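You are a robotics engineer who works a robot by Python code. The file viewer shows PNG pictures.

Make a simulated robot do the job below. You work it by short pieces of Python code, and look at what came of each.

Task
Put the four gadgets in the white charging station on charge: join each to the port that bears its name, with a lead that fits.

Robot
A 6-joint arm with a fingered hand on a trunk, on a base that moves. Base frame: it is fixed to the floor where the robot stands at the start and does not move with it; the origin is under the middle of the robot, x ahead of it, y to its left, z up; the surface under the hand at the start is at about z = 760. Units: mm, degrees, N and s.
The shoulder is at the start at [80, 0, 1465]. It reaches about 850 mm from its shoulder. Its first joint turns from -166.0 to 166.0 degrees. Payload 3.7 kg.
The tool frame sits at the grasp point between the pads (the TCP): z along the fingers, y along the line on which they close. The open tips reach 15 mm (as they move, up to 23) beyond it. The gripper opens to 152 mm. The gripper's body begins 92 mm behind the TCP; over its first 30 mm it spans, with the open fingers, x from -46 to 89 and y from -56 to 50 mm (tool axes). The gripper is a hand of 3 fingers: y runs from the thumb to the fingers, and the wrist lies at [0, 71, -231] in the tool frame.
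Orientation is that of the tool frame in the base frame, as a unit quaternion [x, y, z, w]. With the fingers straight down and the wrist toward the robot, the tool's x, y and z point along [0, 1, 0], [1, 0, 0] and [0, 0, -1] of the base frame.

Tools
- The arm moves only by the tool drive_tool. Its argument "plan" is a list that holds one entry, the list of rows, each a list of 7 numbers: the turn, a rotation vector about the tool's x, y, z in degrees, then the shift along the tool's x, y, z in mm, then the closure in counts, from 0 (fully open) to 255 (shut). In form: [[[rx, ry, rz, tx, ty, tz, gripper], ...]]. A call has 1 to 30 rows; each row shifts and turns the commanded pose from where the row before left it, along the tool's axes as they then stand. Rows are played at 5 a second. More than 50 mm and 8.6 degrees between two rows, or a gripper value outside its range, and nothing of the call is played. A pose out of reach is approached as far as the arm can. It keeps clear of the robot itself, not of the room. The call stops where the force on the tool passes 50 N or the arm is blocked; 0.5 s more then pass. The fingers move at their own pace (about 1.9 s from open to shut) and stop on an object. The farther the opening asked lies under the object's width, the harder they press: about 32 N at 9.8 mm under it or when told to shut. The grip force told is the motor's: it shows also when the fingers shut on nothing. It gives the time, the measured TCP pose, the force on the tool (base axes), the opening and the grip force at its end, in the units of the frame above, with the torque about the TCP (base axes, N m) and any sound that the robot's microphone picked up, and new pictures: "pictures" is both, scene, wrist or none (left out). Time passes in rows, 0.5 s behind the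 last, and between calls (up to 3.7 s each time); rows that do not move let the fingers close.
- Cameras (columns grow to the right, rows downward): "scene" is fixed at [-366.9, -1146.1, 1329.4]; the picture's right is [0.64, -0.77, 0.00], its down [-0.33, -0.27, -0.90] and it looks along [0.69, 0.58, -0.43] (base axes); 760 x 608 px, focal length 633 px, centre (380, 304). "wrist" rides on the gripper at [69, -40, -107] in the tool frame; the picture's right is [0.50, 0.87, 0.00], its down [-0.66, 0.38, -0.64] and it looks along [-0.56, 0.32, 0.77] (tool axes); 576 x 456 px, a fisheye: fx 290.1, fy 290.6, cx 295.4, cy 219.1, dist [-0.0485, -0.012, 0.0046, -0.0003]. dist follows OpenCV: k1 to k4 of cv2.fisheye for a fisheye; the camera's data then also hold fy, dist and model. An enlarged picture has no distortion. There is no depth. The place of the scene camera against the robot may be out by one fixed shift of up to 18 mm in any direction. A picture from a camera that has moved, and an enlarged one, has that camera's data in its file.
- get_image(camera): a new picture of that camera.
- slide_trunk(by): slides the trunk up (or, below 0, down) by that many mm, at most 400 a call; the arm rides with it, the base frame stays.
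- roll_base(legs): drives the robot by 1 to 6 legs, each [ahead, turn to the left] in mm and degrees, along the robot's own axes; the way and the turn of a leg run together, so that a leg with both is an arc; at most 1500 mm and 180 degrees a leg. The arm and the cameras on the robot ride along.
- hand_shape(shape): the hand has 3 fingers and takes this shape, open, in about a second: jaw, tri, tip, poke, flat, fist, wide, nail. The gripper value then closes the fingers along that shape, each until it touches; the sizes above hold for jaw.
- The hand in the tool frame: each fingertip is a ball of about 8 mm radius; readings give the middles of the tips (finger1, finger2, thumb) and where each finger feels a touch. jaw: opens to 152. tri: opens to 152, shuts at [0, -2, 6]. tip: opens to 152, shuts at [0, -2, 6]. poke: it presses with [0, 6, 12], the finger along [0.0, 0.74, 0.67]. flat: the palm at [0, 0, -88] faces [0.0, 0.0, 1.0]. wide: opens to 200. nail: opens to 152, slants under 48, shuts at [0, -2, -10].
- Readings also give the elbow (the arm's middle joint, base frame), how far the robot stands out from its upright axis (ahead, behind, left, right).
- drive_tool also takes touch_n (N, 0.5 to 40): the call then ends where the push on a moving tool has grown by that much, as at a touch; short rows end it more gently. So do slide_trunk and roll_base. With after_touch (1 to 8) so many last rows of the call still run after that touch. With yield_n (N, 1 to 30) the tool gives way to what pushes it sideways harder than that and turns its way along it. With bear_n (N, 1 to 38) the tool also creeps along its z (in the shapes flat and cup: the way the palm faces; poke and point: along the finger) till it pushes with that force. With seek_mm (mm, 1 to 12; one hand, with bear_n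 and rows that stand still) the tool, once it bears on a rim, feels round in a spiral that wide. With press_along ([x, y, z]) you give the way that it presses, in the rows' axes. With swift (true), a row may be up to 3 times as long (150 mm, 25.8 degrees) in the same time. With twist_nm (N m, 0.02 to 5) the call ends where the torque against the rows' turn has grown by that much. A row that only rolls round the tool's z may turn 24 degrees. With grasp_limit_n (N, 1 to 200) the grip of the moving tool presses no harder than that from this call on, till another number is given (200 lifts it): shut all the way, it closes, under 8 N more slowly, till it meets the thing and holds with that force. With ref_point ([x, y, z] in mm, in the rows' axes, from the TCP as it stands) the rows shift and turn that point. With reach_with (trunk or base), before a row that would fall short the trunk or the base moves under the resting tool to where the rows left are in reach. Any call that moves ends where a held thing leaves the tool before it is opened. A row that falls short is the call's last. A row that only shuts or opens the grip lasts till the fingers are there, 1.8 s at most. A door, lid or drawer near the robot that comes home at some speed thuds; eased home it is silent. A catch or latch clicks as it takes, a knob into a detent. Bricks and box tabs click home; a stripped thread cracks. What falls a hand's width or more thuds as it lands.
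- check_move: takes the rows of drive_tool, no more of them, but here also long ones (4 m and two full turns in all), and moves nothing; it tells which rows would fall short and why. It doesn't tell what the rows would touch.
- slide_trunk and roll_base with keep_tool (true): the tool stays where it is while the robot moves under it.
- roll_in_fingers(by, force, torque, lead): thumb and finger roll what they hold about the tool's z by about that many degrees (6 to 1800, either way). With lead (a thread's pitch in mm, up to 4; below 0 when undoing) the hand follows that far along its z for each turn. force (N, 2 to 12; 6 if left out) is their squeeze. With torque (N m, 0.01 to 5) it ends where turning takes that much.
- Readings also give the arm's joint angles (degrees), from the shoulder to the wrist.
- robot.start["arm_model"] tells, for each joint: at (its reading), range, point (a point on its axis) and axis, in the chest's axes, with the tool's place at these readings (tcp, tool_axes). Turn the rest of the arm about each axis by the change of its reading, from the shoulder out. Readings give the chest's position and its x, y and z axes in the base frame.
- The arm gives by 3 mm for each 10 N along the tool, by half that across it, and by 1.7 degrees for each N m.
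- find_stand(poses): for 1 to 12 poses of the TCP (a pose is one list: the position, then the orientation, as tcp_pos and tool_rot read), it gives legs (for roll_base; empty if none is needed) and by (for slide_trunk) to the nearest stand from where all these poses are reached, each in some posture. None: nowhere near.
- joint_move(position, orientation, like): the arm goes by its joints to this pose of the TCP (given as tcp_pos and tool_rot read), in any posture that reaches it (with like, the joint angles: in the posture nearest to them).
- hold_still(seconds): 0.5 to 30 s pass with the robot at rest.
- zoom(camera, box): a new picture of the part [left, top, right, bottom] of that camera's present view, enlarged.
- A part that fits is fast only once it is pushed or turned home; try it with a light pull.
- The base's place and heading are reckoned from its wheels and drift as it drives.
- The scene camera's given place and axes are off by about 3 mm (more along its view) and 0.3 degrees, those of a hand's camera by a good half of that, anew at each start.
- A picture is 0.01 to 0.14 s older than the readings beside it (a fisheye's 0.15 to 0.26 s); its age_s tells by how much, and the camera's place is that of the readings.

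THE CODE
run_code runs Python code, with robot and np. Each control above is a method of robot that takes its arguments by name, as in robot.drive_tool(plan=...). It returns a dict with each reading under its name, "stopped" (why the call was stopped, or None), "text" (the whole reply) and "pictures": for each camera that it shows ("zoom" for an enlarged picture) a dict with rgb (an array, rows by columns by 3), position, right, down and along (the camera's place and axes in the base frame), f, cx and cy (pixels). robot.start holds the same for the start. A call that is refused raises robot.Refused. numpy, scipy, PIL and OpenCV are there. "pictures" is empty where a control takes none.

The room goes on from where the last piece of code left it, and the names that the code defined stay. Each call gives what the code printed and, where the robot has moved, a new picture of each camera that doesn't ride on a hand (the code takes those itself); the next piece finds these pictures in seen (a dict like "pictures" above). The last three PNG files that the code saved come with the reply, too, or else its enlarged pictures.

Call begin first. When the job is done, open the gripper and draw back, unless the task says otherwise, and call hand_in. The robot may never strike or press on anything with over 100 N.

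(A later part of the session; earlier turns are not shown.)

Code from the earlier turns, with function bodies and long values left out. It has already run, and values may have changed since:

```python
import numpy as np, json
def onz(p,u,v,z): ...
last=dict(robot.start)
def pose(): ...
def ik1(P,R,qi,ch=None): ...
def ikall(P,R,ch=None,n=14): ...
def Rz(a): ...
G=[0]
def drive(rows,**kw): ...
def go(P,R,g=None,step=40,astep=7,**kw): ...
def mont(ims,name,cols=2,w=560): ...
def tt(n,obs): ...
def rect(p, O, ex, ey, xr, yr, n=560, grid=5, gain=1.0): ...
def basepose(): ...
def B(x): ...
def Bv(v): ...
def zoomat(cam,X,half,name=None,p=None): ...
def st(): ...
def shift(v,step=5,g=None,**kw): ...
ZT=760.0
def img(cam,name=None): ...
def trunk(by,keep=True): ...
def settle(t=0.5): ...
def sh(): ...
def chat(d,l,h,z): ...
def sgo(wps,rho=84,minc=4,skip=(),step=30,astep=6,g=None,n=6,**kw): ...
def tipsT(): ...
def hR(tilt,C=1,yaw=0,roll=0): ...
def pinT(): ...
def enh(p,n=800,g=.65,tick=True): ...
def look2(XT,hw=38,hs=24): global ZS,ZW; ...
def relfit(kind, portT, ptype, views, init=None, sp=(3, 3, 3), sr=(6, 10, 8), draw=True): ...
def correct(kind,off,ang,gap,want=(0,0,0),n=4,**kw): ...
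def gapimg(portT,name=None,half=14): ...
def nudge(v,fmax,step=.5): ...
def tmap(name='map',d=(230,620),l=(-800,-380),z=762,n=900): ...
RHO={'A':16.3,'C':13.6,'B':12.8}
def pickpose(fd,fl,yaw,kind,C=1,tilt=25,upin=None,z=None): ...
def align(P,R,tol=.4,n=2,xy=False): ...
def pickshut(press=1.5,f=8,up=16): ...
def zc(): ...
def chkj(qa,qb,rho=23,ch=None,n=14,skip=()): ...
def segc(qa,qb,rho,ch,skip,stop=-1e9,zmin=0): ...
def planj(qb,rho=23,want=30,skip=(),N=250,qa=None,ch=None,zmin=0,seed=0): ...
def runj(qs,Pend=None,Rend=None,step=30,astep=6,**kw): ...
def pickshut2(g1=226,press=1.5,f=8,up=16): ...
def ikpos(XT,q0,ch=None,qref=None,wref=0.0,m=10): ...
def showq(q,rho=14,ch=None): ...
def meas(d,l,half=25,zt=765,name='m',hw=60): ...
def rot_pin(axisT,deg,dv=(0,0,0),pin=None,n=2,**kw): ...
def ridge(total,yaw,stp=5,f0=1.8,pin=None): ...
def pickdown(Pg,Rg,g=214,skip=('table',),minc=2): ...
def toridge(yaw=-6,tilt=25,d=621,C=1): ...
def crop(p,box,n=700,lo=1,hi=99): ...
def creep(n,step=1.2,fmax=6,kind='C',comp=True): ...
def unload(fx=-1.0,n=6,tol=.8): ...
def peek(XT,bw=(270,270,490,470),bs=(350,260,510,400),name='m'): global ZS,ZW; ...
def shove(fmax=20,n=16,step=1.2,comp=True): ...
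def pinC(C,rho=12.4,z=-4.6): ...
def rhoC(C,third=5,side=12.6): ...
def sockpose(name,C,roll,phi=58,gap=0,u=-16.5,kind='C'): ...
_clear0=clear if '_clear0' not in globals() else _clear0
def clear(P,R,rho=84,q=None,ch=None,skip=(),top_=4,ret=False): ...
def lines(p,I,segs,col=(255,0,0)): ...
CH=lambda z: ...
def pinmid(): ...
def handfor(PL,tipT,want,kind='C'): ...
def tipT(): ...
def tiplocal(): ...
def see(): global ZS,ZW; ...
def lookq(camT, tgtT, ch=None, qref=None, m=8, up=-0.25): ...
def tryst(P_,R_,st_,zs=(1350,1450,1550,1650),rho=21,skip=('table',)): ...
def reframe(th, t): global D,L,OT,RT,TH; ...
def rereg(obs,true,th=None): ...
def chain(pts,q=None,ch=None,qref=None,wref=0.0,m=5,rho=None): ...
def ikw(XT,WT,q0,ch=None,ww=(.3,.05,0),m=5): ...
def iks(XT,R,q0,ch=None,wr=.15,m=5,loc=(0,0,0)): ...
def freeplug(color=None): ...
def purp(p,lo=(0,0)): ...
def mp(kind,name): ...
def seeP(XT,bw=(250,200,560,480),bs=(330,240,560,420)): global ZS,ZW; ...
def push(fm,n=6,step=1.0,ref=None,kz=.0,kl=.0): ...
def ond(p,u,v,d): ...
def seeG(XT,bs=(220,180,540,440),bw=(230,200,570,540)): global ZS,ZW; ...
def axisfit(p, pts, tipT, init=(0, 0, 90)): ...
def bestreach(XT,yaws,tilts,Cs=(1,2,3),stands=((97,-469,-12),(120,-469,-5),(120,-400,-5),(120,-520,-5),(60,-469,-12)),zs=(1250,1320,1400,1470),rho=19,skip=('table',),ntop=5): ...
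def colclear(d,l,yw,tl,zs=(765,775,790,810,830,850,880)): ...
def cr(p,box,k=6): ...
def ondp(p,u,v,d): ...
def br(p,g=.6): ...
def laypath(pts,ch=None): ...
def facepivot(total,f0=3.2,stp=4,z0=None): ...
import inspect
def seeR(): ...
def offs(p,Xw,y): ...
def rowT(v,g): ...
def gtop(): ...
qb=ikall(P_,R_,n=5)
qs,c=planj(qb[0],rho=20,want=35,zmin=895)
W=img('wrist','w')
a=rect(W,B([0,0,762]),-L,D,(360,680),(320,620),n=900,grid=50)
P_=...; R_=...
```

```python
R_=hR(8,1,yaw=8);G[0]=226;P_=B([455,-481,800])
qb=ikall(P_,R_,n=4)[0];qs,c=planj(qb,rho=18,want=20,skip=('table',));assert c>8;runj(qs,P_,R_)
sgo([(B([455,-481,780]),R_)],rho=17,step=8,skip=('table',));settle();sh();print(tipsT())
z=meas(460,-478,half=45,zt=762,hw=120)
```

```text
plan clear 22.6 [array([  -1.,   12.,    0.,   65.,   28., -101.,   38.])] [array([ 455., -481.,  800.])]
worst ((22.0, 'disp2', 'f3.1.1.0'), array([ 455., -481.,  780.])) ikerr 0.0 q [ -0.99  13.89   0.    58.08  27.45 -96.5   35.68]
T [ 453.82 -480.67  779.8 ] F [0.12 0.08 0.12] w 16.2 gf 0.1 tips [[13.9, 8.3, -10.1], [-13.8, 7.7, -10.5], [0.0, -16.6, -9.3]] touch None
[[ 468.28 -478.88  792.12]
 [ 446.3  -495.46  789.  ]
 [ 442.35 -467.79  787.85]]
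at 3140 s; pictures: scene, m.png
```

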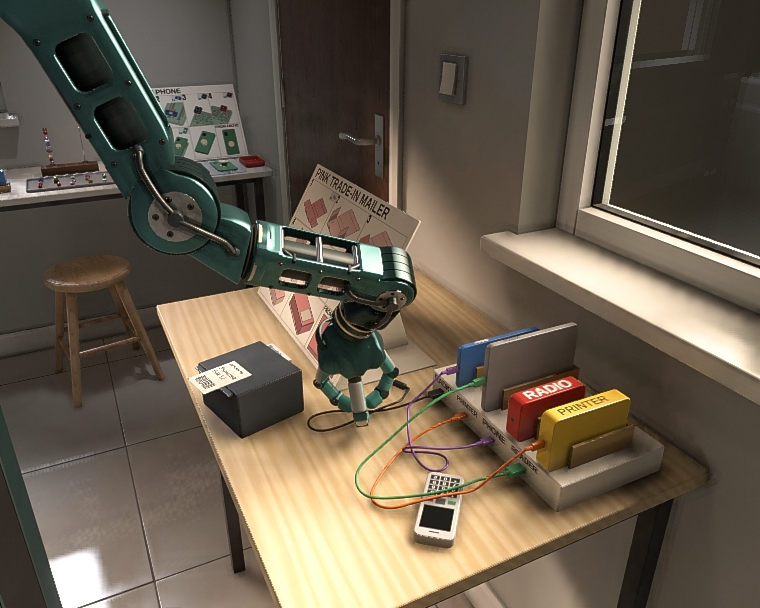

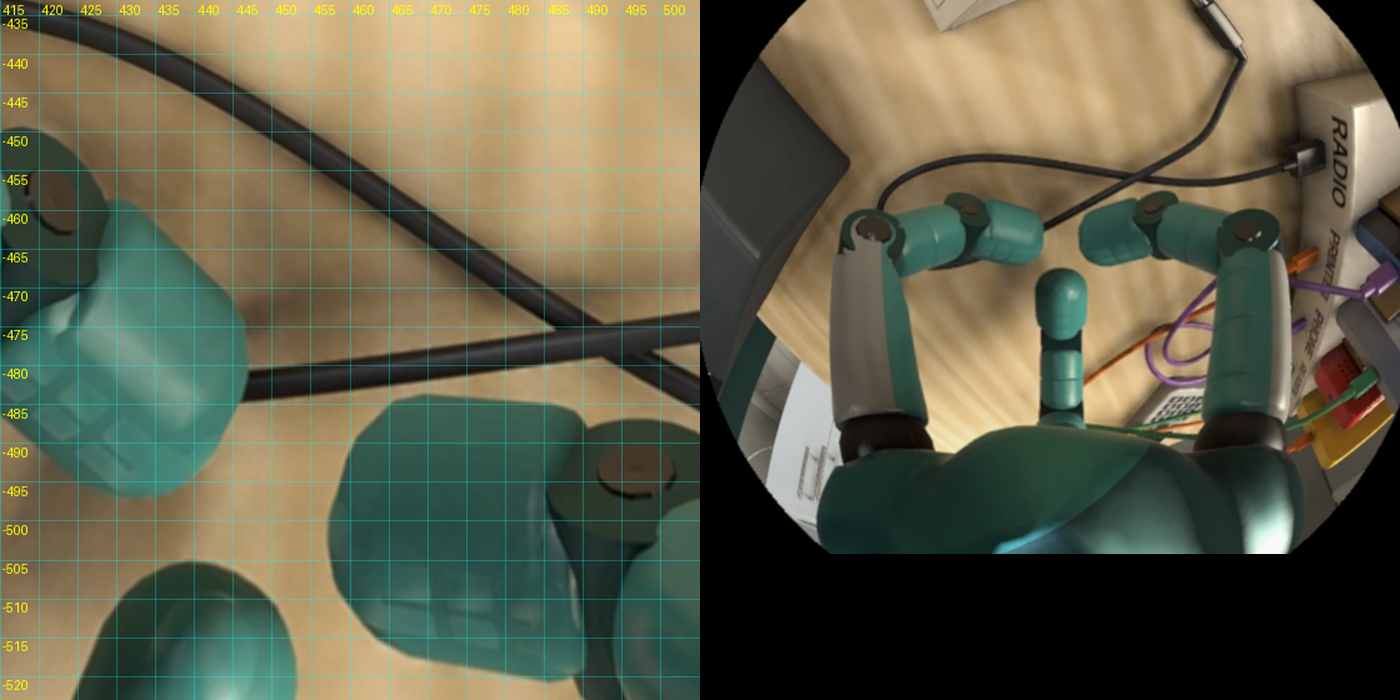

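```python
shift([0,-.8,-27],step=1.5,touch_n=2);settle();sh()
G[0]=255;drive([[0,0,0,0,0,0,255]]*6,grasp_limit_n=5);settle();sh()
shift([0,0,14],step=3,grasp_limit_n=8);settle();sh();w0=img('wrist')
sgo([(B([415,-505,785]),hR(10,1,yaw=14))],rho=8,step=5,astep=2,touch_n=4);settle();sh()
mont([w0,img('wrist')],'m',w=576)
```

```text
STOP: stopped in row 17: the force on the tool changed by as much as was asked; the commanded pose now lies on the row's line, as far along as the tool got []
T [ 453.84 -480.17  759.2 ] F [-0.32 -0.13  0.67] w 16.2 gf 0.1 tips [[13.9, 8.3, -10.1], [-13.8, 7.7, -10.5], [0.0, -16.6, -9.3]] touch None
T [ 452.5  -481.21  760.8 ] F [ 0.02 -0.28  2.49] w 0.4 gf 4.9 tips [[6.9, 4.3, -11.2], [-6.9, 4.2, -8.8], [-0.3, -8.1, -8.4]] touch None
T [ 452.76 -480.18  774.3 ] F [-0.14 -0.25 -0.49] w 0.4 gf 8.5 tips [[6.4, 4.4, -10.2], [-6.9, 4.2, -8.8], [-0.3, -8.1, -8.4]] touch None
worst ((16.9, 'table', 'f2.0.0.0'), array([ 446.47, -484.32,  776.08])) ikerr 0.0 q [   4.72    6.61    0.     69.35   23.34 -103.42   26.1 ]
T [ 415.35 -505.9   782.8 ] F [ 0.28 -0.25 -0.02] w 0.4 gf 8.1 tips [[6.4, 4.4, -10.2], [-6.9, 4.2, -8.8], [-0.3, -8.1, -8.4]] touch None
at 3151 s; pictures: scene, m.png
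```

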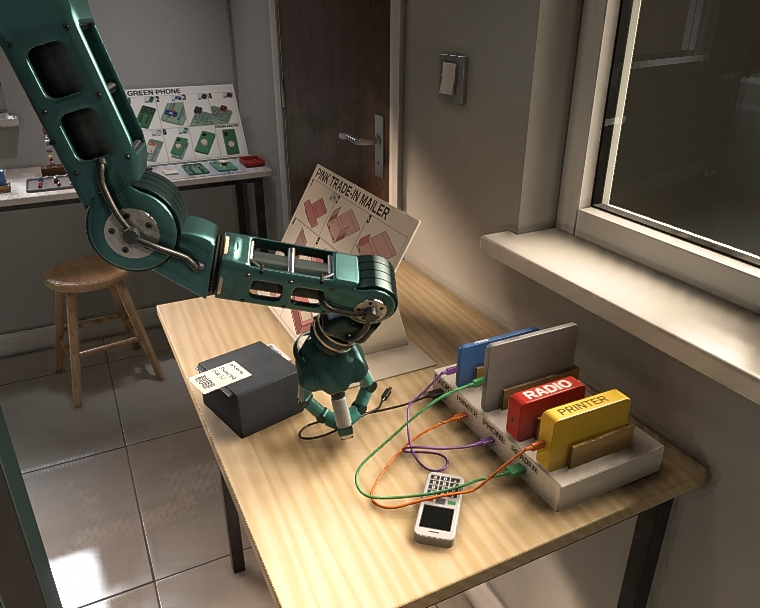

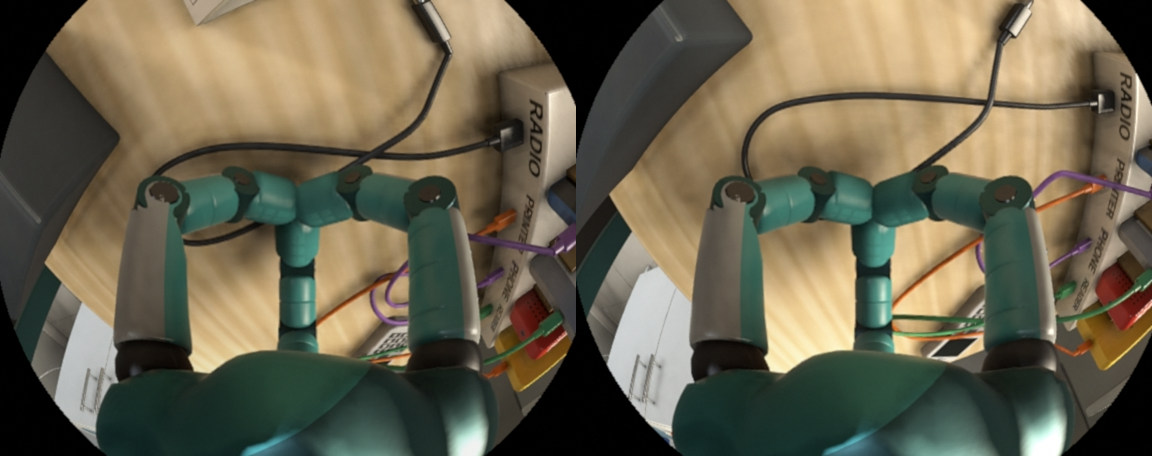

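```python
sgo([(B([372,-535,800]),hR(14,1,yaw=10)),(B([340,-555,800]),hR(14,1,yaw=-5))],rho=8,step=5,astep=2,touch_n=4);settle();sh()
img('wrist','w');tmap('map',d=(270,590),l=(-740,-380));
```

```text
worst ((26.3, 'table', 'f3.0.0.0'), array([ 408.12, -510.75,  785.67])) ikerr 0.0 q [  23.8    -8.07    0.     89.07   25.38 -105.07   26.33]
T [ 340.35 -555.51  801.  ] F [ 0.56 -0.   -0.01] w 0.4 gf 8.1 tips [[6.4, 4.4, -10.2], [-6.9, 4.2, -8.8], [-0.3, -8.1, -8.4]] touch None
at 3156 s; pictures: scene, w.png, map.png
```

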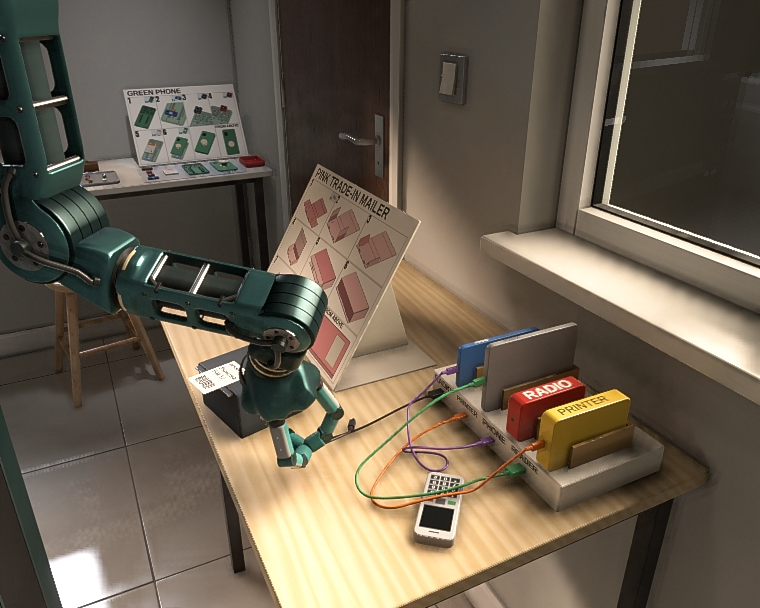

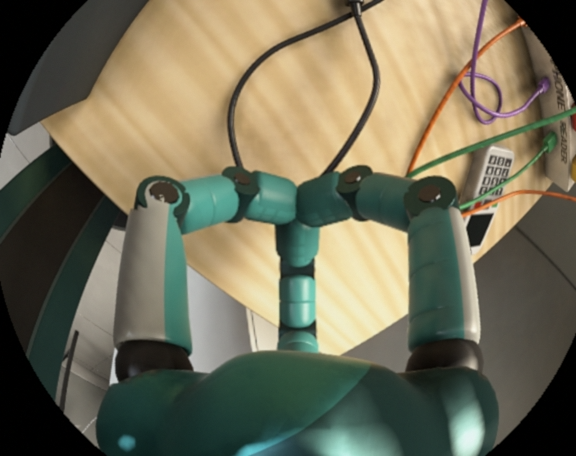

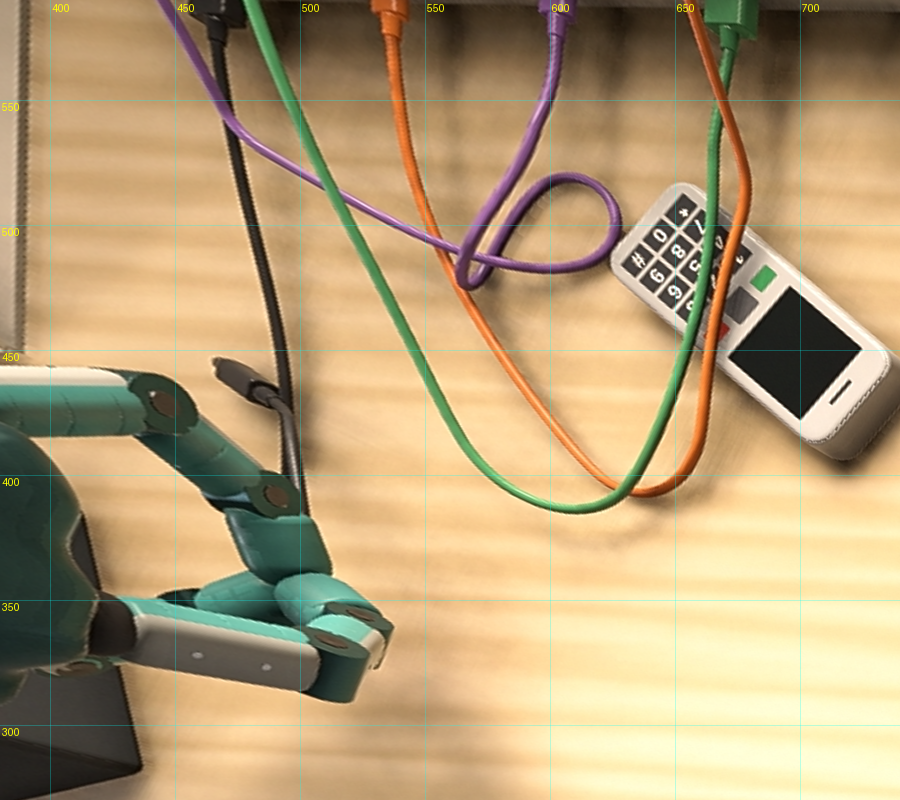

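```python
wp=[(B([355,-570,835]),hR(20,1,yaw=-5)),(B([372,-600,868]),hR(28,1,yaw=-10))]
sgo(wp,rho=8,step=5,astep=2,touch_n=4);settle();sh()
img('wrist','w');enh(zoomat('scene',B([410,-560,810]),90)).save('z.png')
```

```text
worst ((46.7, 'table', 'f2.0.0.0'), array([ 342.8 , -557.92,  806.67])) ikerr 0.0 q [  34.07   -9.71    0.    102.95   31.4  -108.19   21.43]
T [ 371.04 -599.09  866.5 ] F [ 0.16  0.34 -0.5 ] w 0.4 gf 8.1 tips [[6.4, 4.4, -10.2], [-6.9, 4.2, -8.8], [-0.3, -8.1, -8.4]] touch None
at 3161 s; pictures: scene, w.png, z.png
```

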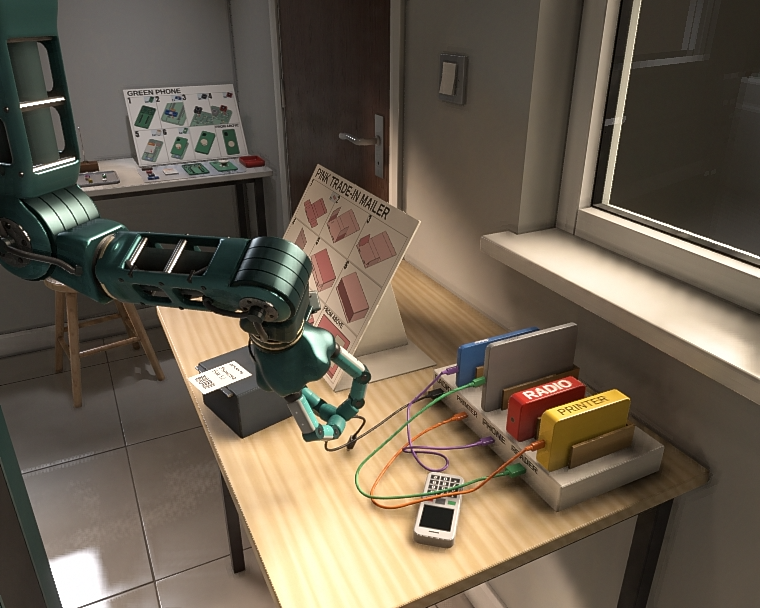

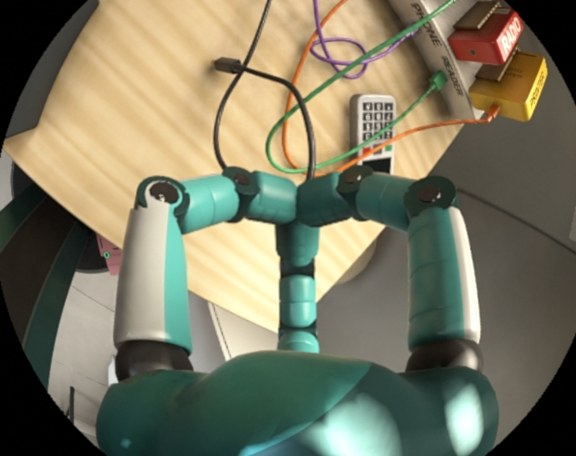

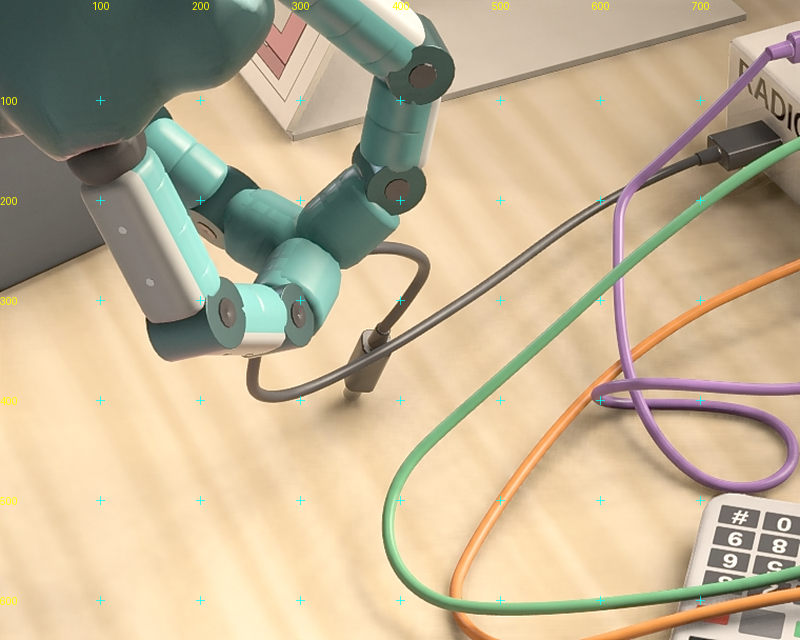

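```python
P,R=pose()
R1=hR(33,1,yaw=-10)
wp=[(B([385,-585,895]),R1),(B([385,-570,895]),R1@Rz(40)),(B([385,-550,895]),R1@Rz(78))]
sgo(wp,rho=8,step=5,astep=3,touch_n=4);settle();sh()
img('wrist','w');enh(zoomat('scene',B([420,-570,820]),90)).save('z.png')
```

```text
worst ((103.2, 'bar', 'f2.1.1.0'), array([ 385., -550.,  895.])) ikerr 0.0 q [ 33.65 -27.07   0.   109.08  68.77 -62.36  69.46]
STOP: None ["row 30 (row 30: the arm would meet the robot's body; short by 2.0 mm and 3.0 degrees)"]
Traceback (most recent call last):
  File "code551", line 4, in <module>
    sgo(wp,rho=8,step=5,astep=3,touch_n=4);settle();sh()
    ~~~^^^^^^^^^^^^^^^^^^^^^^^^^^^^^^^^^^^
  File "code58", line 7, in sgo
    if r['stopped'] and 'touch_n' not in kw or any('out of reach' in k for k in r): raise RuntimeError('stopped')
                                                                                    ^^^^^^^^^^^^^^^^^^^^^^^^^^^^^
RuntimeError: stopped
at 3167 s; pictures: scene
```

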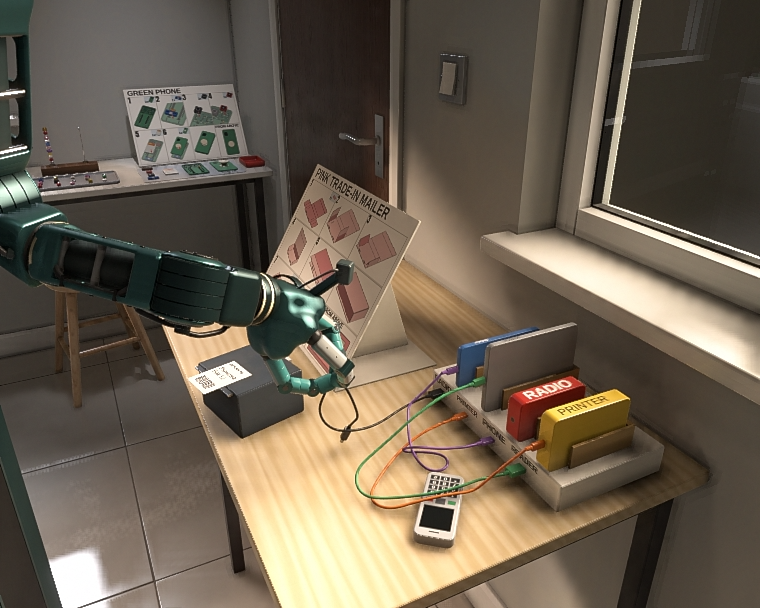

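```python
settle();st();sh()
W=img('wrist','w');Z=zoomat('scene',B([420,-550,820]),70);enh(Z).save('z.png')
```

```text
T [ 387.01 -559.48  894.9 ] zdir [ 0.54 -0.09 -0.84] ydir [-0.6  -0.74 -0.3 ] F [ 0.18  0.97 -0.1 ] w 0.4 gf 7.7 q [36.2, -23.5, 0.0, 108.9, 63.5, -74.6, 62.0]
T [ 387.01 -559.48  894.9 ] F [-0.26  0.17  0.13] w 0.4 gf 7.7 tips [[6.4, 4.4, -10.2], [-6.9, 4.2, -8.8], [-0.3, -8.1, -8.4]] touch None
at 3168 s; pictures: scene, w.png, z.png
```

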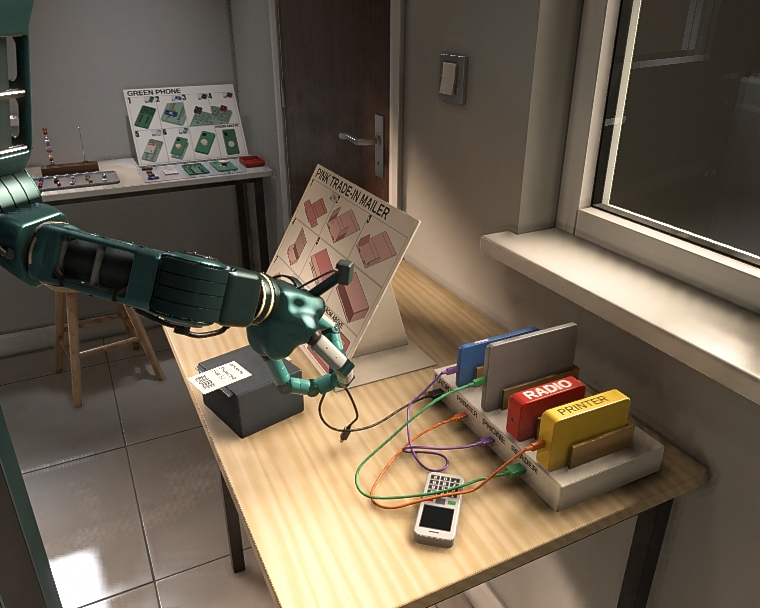

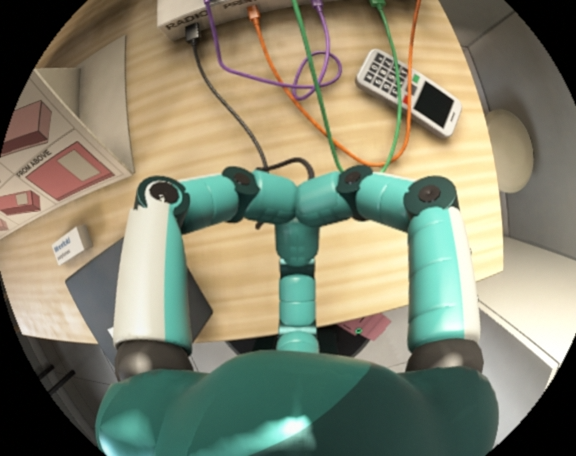

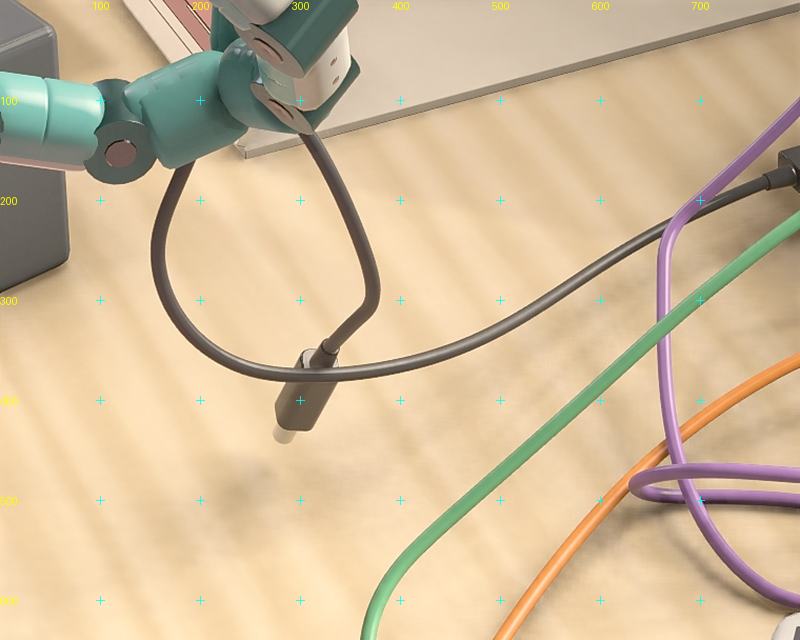

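```python
P,R=pose()
R1=hR(38,1,yaw=-10)@Rz(70)
wp=[(B([420,-550,930]),R),(B([455,-545,975]),R1)]
sgo(wp,rho=8,step=5,astep=3,touch_n=4);settle(1);sh();st()
W=img('wrist','w');Z=zoomat('scene',B([470,-540,870]),90);enh(Z).save('z.png')
```

```text
worst ((122.1, 'bar', 'f2.1.1.0'), array([ 392.51, -557.9 ,  900.75])) ikerr 0.0 q [ 19.65 -20.29   0.   120.15  59.64 -60.52  84.66]
STOP: None ["row 1 (row 1: the arm would meet the robot's body; short by 4.0 mm and 0.0 degrees)"]
Traceback (most recent call last):
  File "code553", line 4, in <module>
    sgo(wp,rho=8,step=5,astep=3,touch_n=4);settle(1);sh();st()
    ~~~^^^^^^^^^^^^^^^^^^^^^^^^^^^^^^^^^^^
  File "code58", line 7, in sgo
    if r['stopped'] and 'touch_n' not in kw or any('out of reach' in k for k in r): raise RuntimeError('stopped')
                                                                                    ^^^^^^^^^^^^^^^^^^^^^^^^^^^^^
RuntimeError: stopped
at 3168 s; pictures: scene
```

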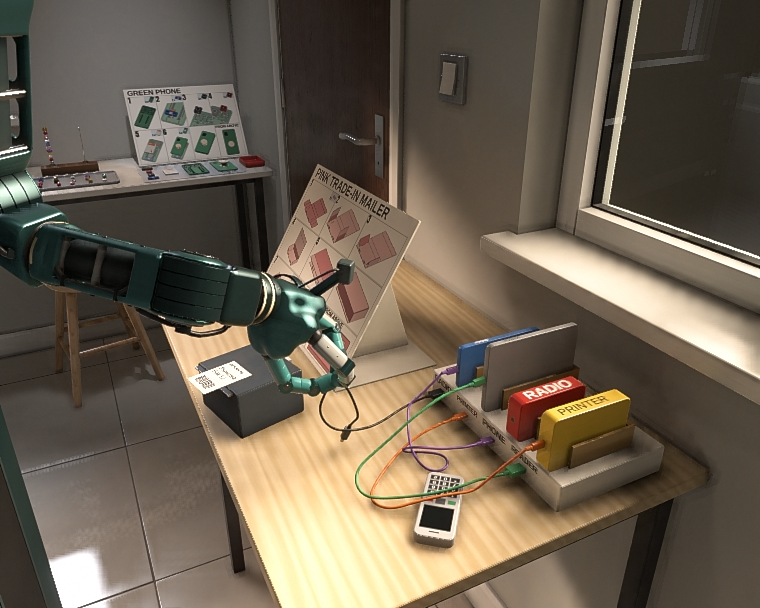

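```python
P,R=pose()
r=go(P+Bv([45,5,5]),R,step=8,touch_n=4);st()
R1=hR(33,1,yaw=-10)@Rz(62)
sgo([(B([455,-548,935]),R1),(B([470,-545,975]),R1)],rho=8,step=5,astep=3,touch_n=4);settle(1);sh();st()
W=img('wrist','w');Z=zoomat('scene',B([470,-540,870]),90);enh(Z).save('z.png')
```

```text
T [ 432.91 -552.8   902.3 ] zdir [ 0.54 -0.09 -0.84] ydir [-0.6  -0.74 -0.3 ] F [0.43 1.14 0.8 ] w 0.4 gf 8.2 q [24.3, -18.6, 0.0, 107.1, 61.1, -65.5, 70.7]
worst ((132.2, 'disp2', 'f2.1.1.0'), array([ 436.59, -552.  ,  907.75])) ikerr 0.0 q [ 16.91 -14.04   0.   119.69  52.41 -69.66  89.65]
T [ 469.41 -545.19  974.5 ] F [-0.08 -0.24 -0.35] w 0.4 gf 8.2 tips [[6.4, 4.4, -10.2], [-6.9, 4.2, -8.8], [-0.3, -8.1, -8.4]] touch None
T [ 469.41 -545.19  974.5 ] zdir [ 0.54 -0.09 -0.84] ydir [-0.59 -0.76 -0.29] F [-0.11 -0.2  -0.3 ] w 0.4 gf 8.2 q [17.0, -13.9, 0.0, 119.4, 52.5, -69.6, 89.8]
at 3178 s; pictures: scene, w.png, z.png
```

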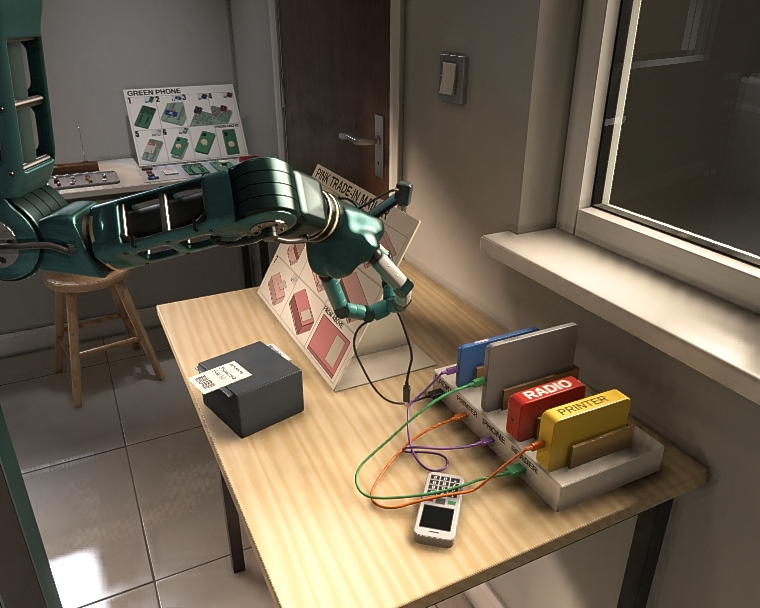

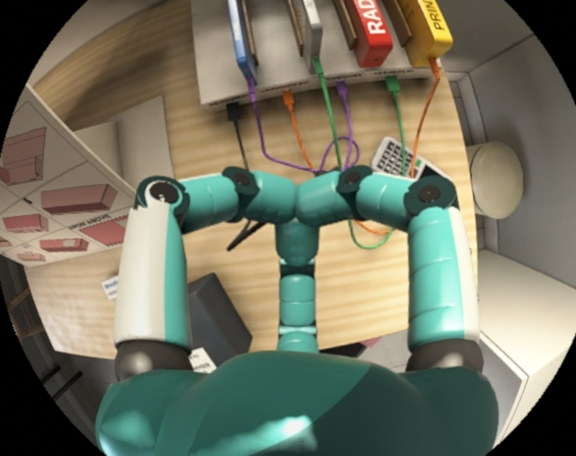

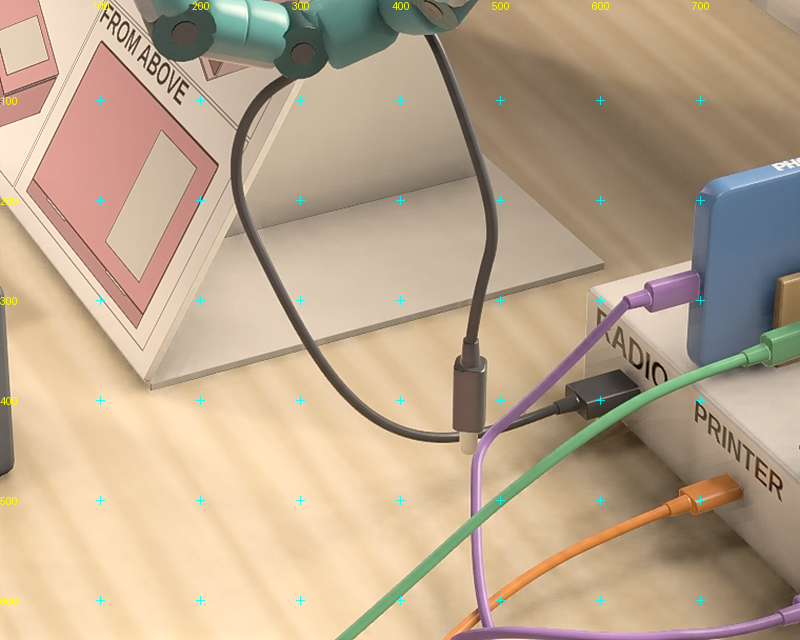

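```python
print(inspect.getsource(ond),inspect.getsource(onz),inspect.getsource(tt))
k=Z['rgb'].shape[1]/800
for d_ in (480,500,515): print(ond(Z,np.array([468,455])*k,d_))
P,R=pose()
sgo([(B([440,-548,965]),R),(B([422,-542,925]),R)],rho=8,step=5,astep=3,touch_n=4);settle(1);sh()
W=img('wrist','w');Z=zoomat('scene',B([440,-540,830]),80);enh(Z).save('z.png')
```

```text
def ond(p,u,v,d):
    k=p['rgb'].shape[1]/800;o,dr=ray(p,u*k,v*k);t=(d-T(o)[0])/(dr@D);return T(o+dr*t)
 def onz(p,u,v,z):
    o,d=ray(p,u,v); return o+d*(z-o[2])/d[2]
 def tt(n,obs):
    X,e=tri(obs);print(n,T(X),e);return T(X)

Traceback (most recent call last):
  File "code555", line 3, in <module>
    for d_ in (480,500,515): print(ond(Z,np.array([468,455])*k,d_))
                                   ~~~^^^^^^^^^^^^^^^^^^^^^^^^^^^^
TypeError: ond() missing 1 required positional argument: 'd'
at 3178 s; pictures: none, as the robot has not moved
```

```python
for d_ in (480,500,515): print(ond(Z,468,455,d_))
P,R=pose()
sgo([(B([440,-548,965]),R),(B([425,-542,930]),R)],rho=8,step=5,astep=3,touch_n=4);settle(1);sh()
W=img('wrist','w');Z=zoomat('scene',B([440,-540,830]),80);enh(Z).save('z.png')
```

```text
[ 480.   -564.76  831.75]
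[ 500.   -530.5   804.32]
[ 515.   -504.81  783.75]
worst ((138.3, 'disp2', 'f2.1.1.0'), array([ 425., -542.,  930.])) ikerr 0.0 q [ 23.37 -21.13   0.   115.09  58.75 -68.27  75.7 ]
T [ 425.25 -542.9   930.9 ] F [ 0.12  0.08 -0.03] w 0.4 gf 8.0 tips [[6.4, 4.4, -10.2], [-6.9, 4.2, -8.8], [-0.3, -8.1, -8.4]] touch None
at 3182 s; pictures: scene, w.png, z.png
```

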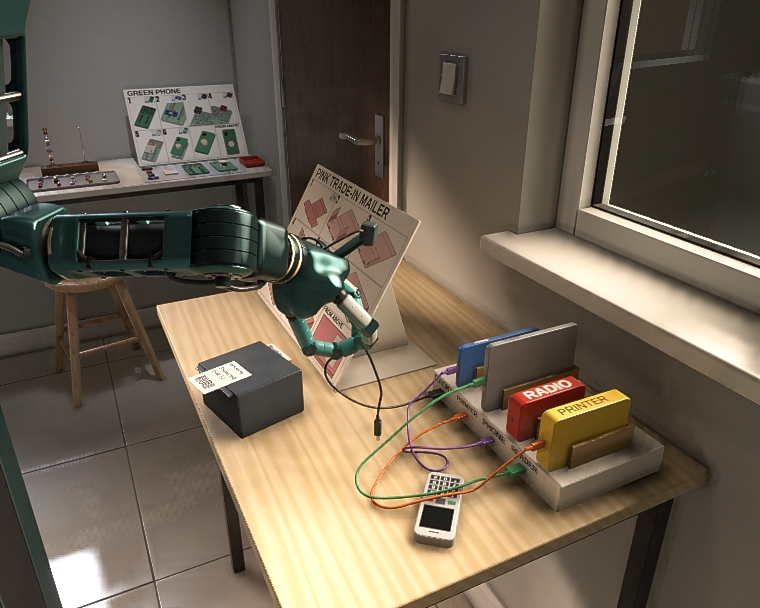

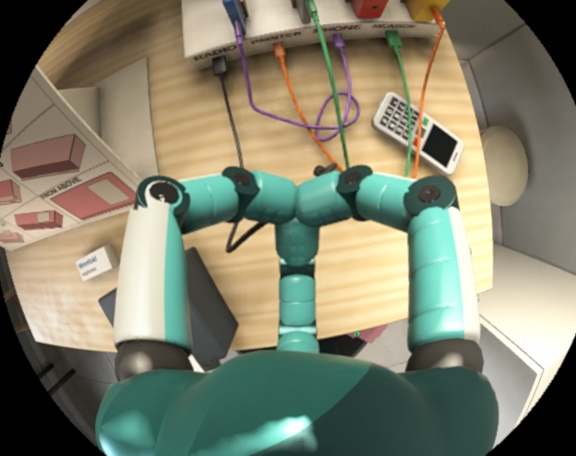

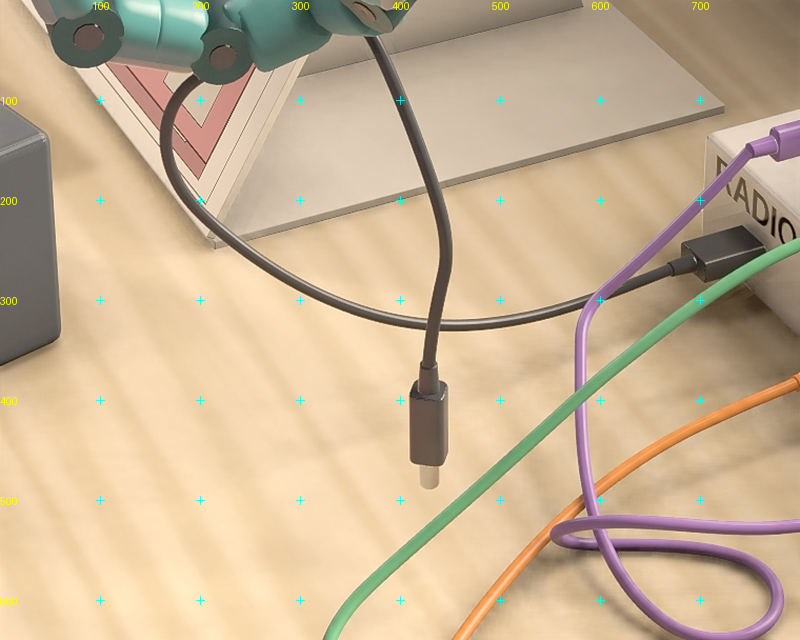

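```python
k=Z['rgb'].shape[1]/800
x=tt('tip',[(Z,430*k,487*k),(W,318,171)])
x2=tt('rear',[(Z,430*k,385*k),(W,323,169)])
```

```text
tip [ 438.43 -564.9   791.23] [1.7, 1.7]
rear [ 438.09 -566.69  826.26] [2.18, 2.18]
at 3182 s; pictures: none, as the robot has not moved
```

```python
ch=chat(*basepose(),1478)
P,R=pose()
pts=[([442,-526,902],hR(28,1,yaw=-10)@Rz(55)),([390,-533,885],hR(20,1,yaw=-10)@Rz(40)),([352,-527,853],hR(14,1,yaw=-10)@Rz(30)),([328,-524,811],hR(9,1,yaw=-10)@Rz(25)),([320,-524,772],hR(6,1,yaw=-10)@Rz(25))]
q=np.array(last['joint angles'])
for x,R_ in pts:
    q,e=ik1(B(x),R_,q,ch);print(x,q.round(),round(e,1),clear(B(x),R_,8,q,ch,skip=('table',))[0])
```

```text
[442, -526, 902] [ 14. -16.   0. 103.  54. -64.  74.] 0.0 (115.1, 'sign', 'f3.1.1.0')
[390, -533, 885] [ 21. -16.   0. 104.  47. -83.  66.] 0.0 (104.0, 'disp2', 'f3.1.0.3')
[352, -527, 853] [ 21. -15.   0.  99.  42. -90.  59.] 0.0 (69.6, 'disp2', 'f3.1.0.7')
[328, -524, 811] [ 22. -13.   0.  89.  38. -90.  53.] 0.0 (36.1, 'disp2', 'f3.1.1.0')
[320, -524, 772] [ 21. -10.   0.  77.  37. -85.  50.] 0.0 (28.5, 'disp2', 'f3.1.1.0')
at 3182 s; pictures: none, as the robot has not moved
```

```python
trunk(1478-last['chest position'][2]);settle()
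sgo([(B([440,-528,925]),pts[0][1]),(B(pts[0][0])+[0,0,-2],pts[0][1])],rho=8,step=4,astep=2,touch_n=4);settle();z0=zoomat('scene',B([430,-540,810]),70)
sgo([(B(x),R_) for x,R_ in pts[1:3]],rho=8,step=5,astep=2,touch_n=4);settle();sh()
mont([enh(z0),enh(zoomat('scene',B([410,-540,800]),70))],'m',w=700);img('wrist','w');
```

```text
trunk None 1477.6
worst ((114.4, 'sign', 'f3.1.1.0'), array([ 442., -526.,  900.])) ikerr 0.0 q [ 14.55 -15.24   0.   102.05  54.22 -63.94  73.71]
worst ((69.6, 'disp2', 'f3.1.0.7'), array([ 352., -527.,  853.])) ikerr 0.0 q [ 21.65 -14.96   0.    98.98  41.56 -90.55  59.24]
T [ 351.56 -526.44  853.1 ] F [ 0.06  0.19 -0.36] w 0.4 gf 8.1 tips [[6.4, 4.4, -10.2], [-6.9, 4.2, -8.8], [-0.3, -8.1, -8.4]] touch None
at 3193 s; pictures: scene, m.png, w.png
```

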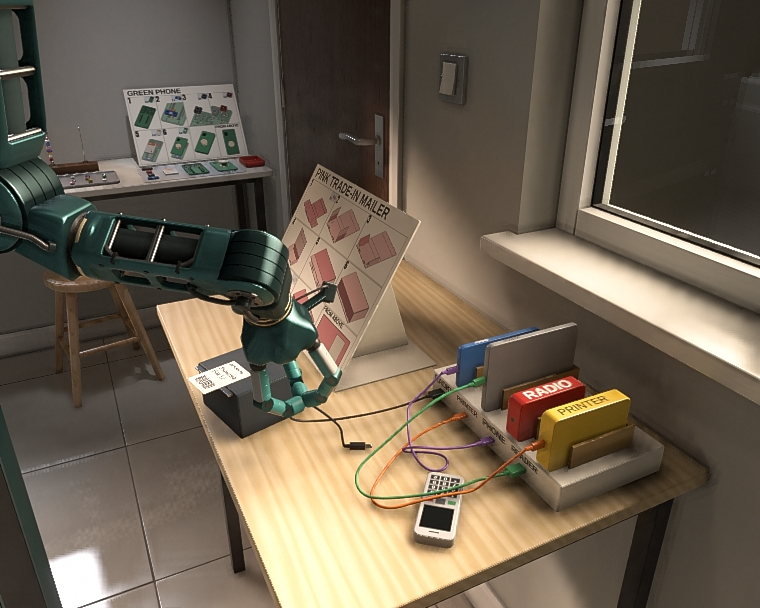

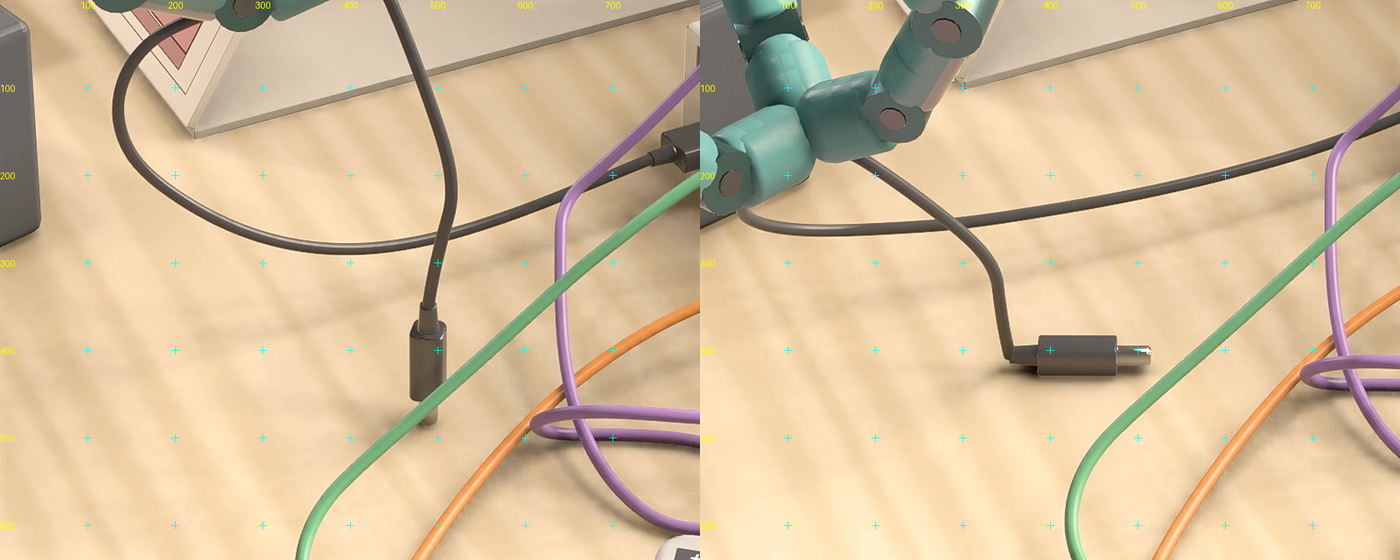

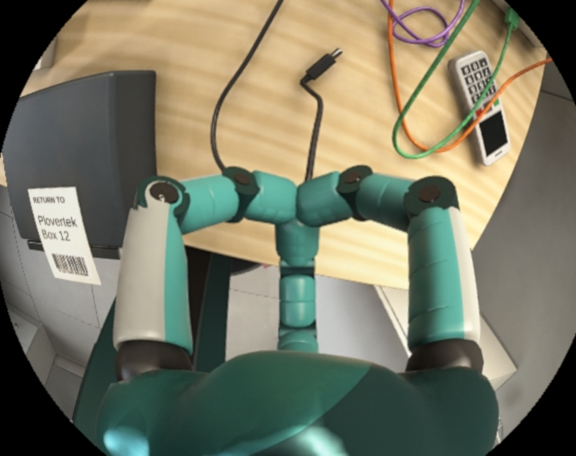

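```python
sgo([(B([322,-526,811]),pts[3][1]),(B([308,-530,772]),pts[4][1])],rho=8,step=5,astep=2,touch_n=4,skip=('table',));settle();sh()
W=img('wrist','w');tmap('map',d=(260,580),l=(-740,-380));
```

```text
worst ((30.0, 'bar', 'f3.1.1.0'), array([ 310.33, -529.33,  778.5 ])) ikerr 0.0 q [ 24.9  -10.13   0.    77.39  35.68 -87.13  47.71]
T [ 306.76 -529.58  772.2 ] F [0.52 0.23 0.  ] w 0.4 gf 8.0 tips [[6.4, 4.4, -10.2], [-6.9, 4.2, -8.8], [-0.3, -8.1, -8.4]] touch None
at 3198 s; pictures: scene, w.png, map.png
```

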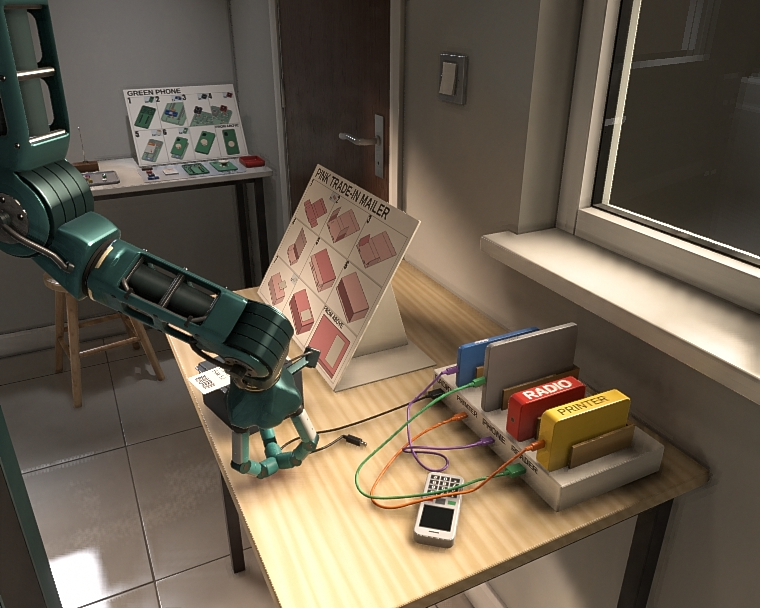

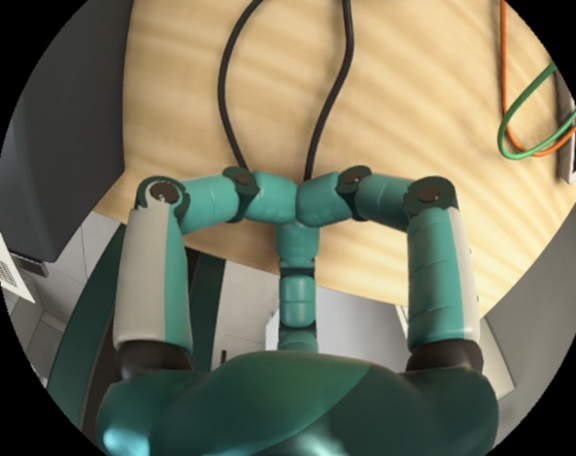

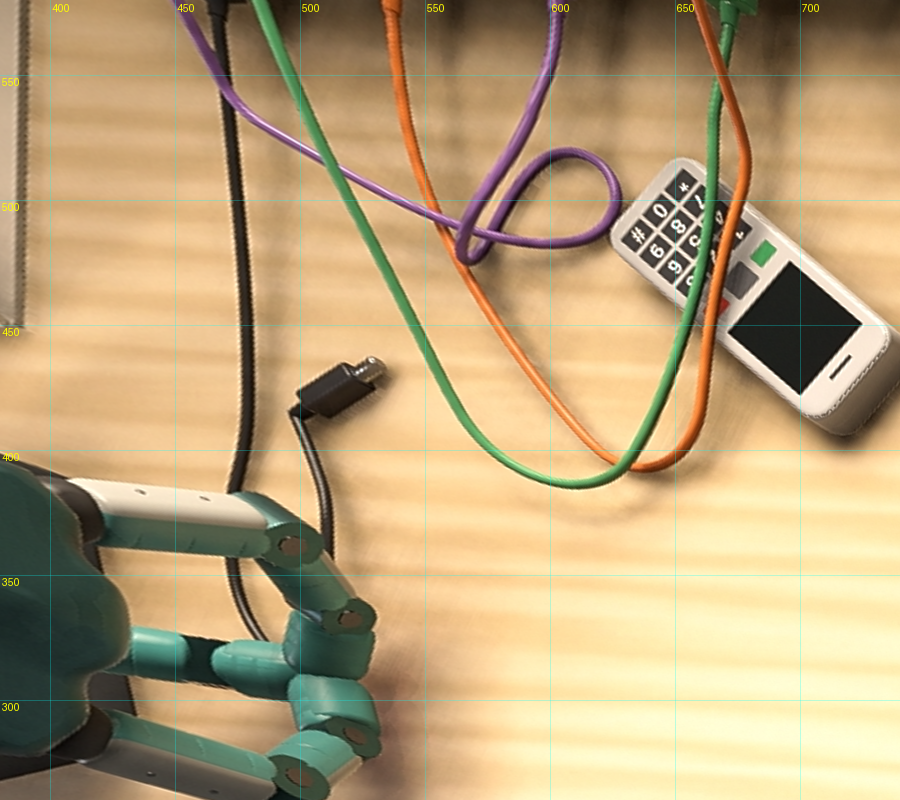

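```python
P,R=pose()
go(P+Bv([8,-25,-4]),R,step=4,touch_n=3);shift([0,0,-10],step=1.2,touch_n=1.5);settle();sh()
G[0]=224;drive([[0,0,0,0,0,0,g] for g in (248,242,236,230,224,224)]);settle(1)
shift([0,0,35],step=4,touch_n=3);settle(1);sh()
W=img('wrist','w');tmap('map',d=(260,580),l=(-740,-380));
```

```text
STOP: stopped in row 9: the force on the tool changed by as much as was asked; the commanded pose now lies on the row's line, as far along as the tool got []
T [ 315.95 -555.66  762.1 ] F [0.16 0.01 1.2 ] w 0.4 gf 8.0 tips [[6.4, 4.4, -10.2], [-6.9, 4.2, -8.8], [-0.3, -8.1, -8.4]] touch None
T [ 316.17 -554.05  796.7 ] F [ 0.1   0.18 -0.13] w 17.2 gf 0.1 tips [[15.3, 9.3, -10.3], [-15.2, 8.2, -10.2], [-0.2, -16.6, -10.8]] touch None
at 3209 s; pictures: scene, w.png, map.png
```

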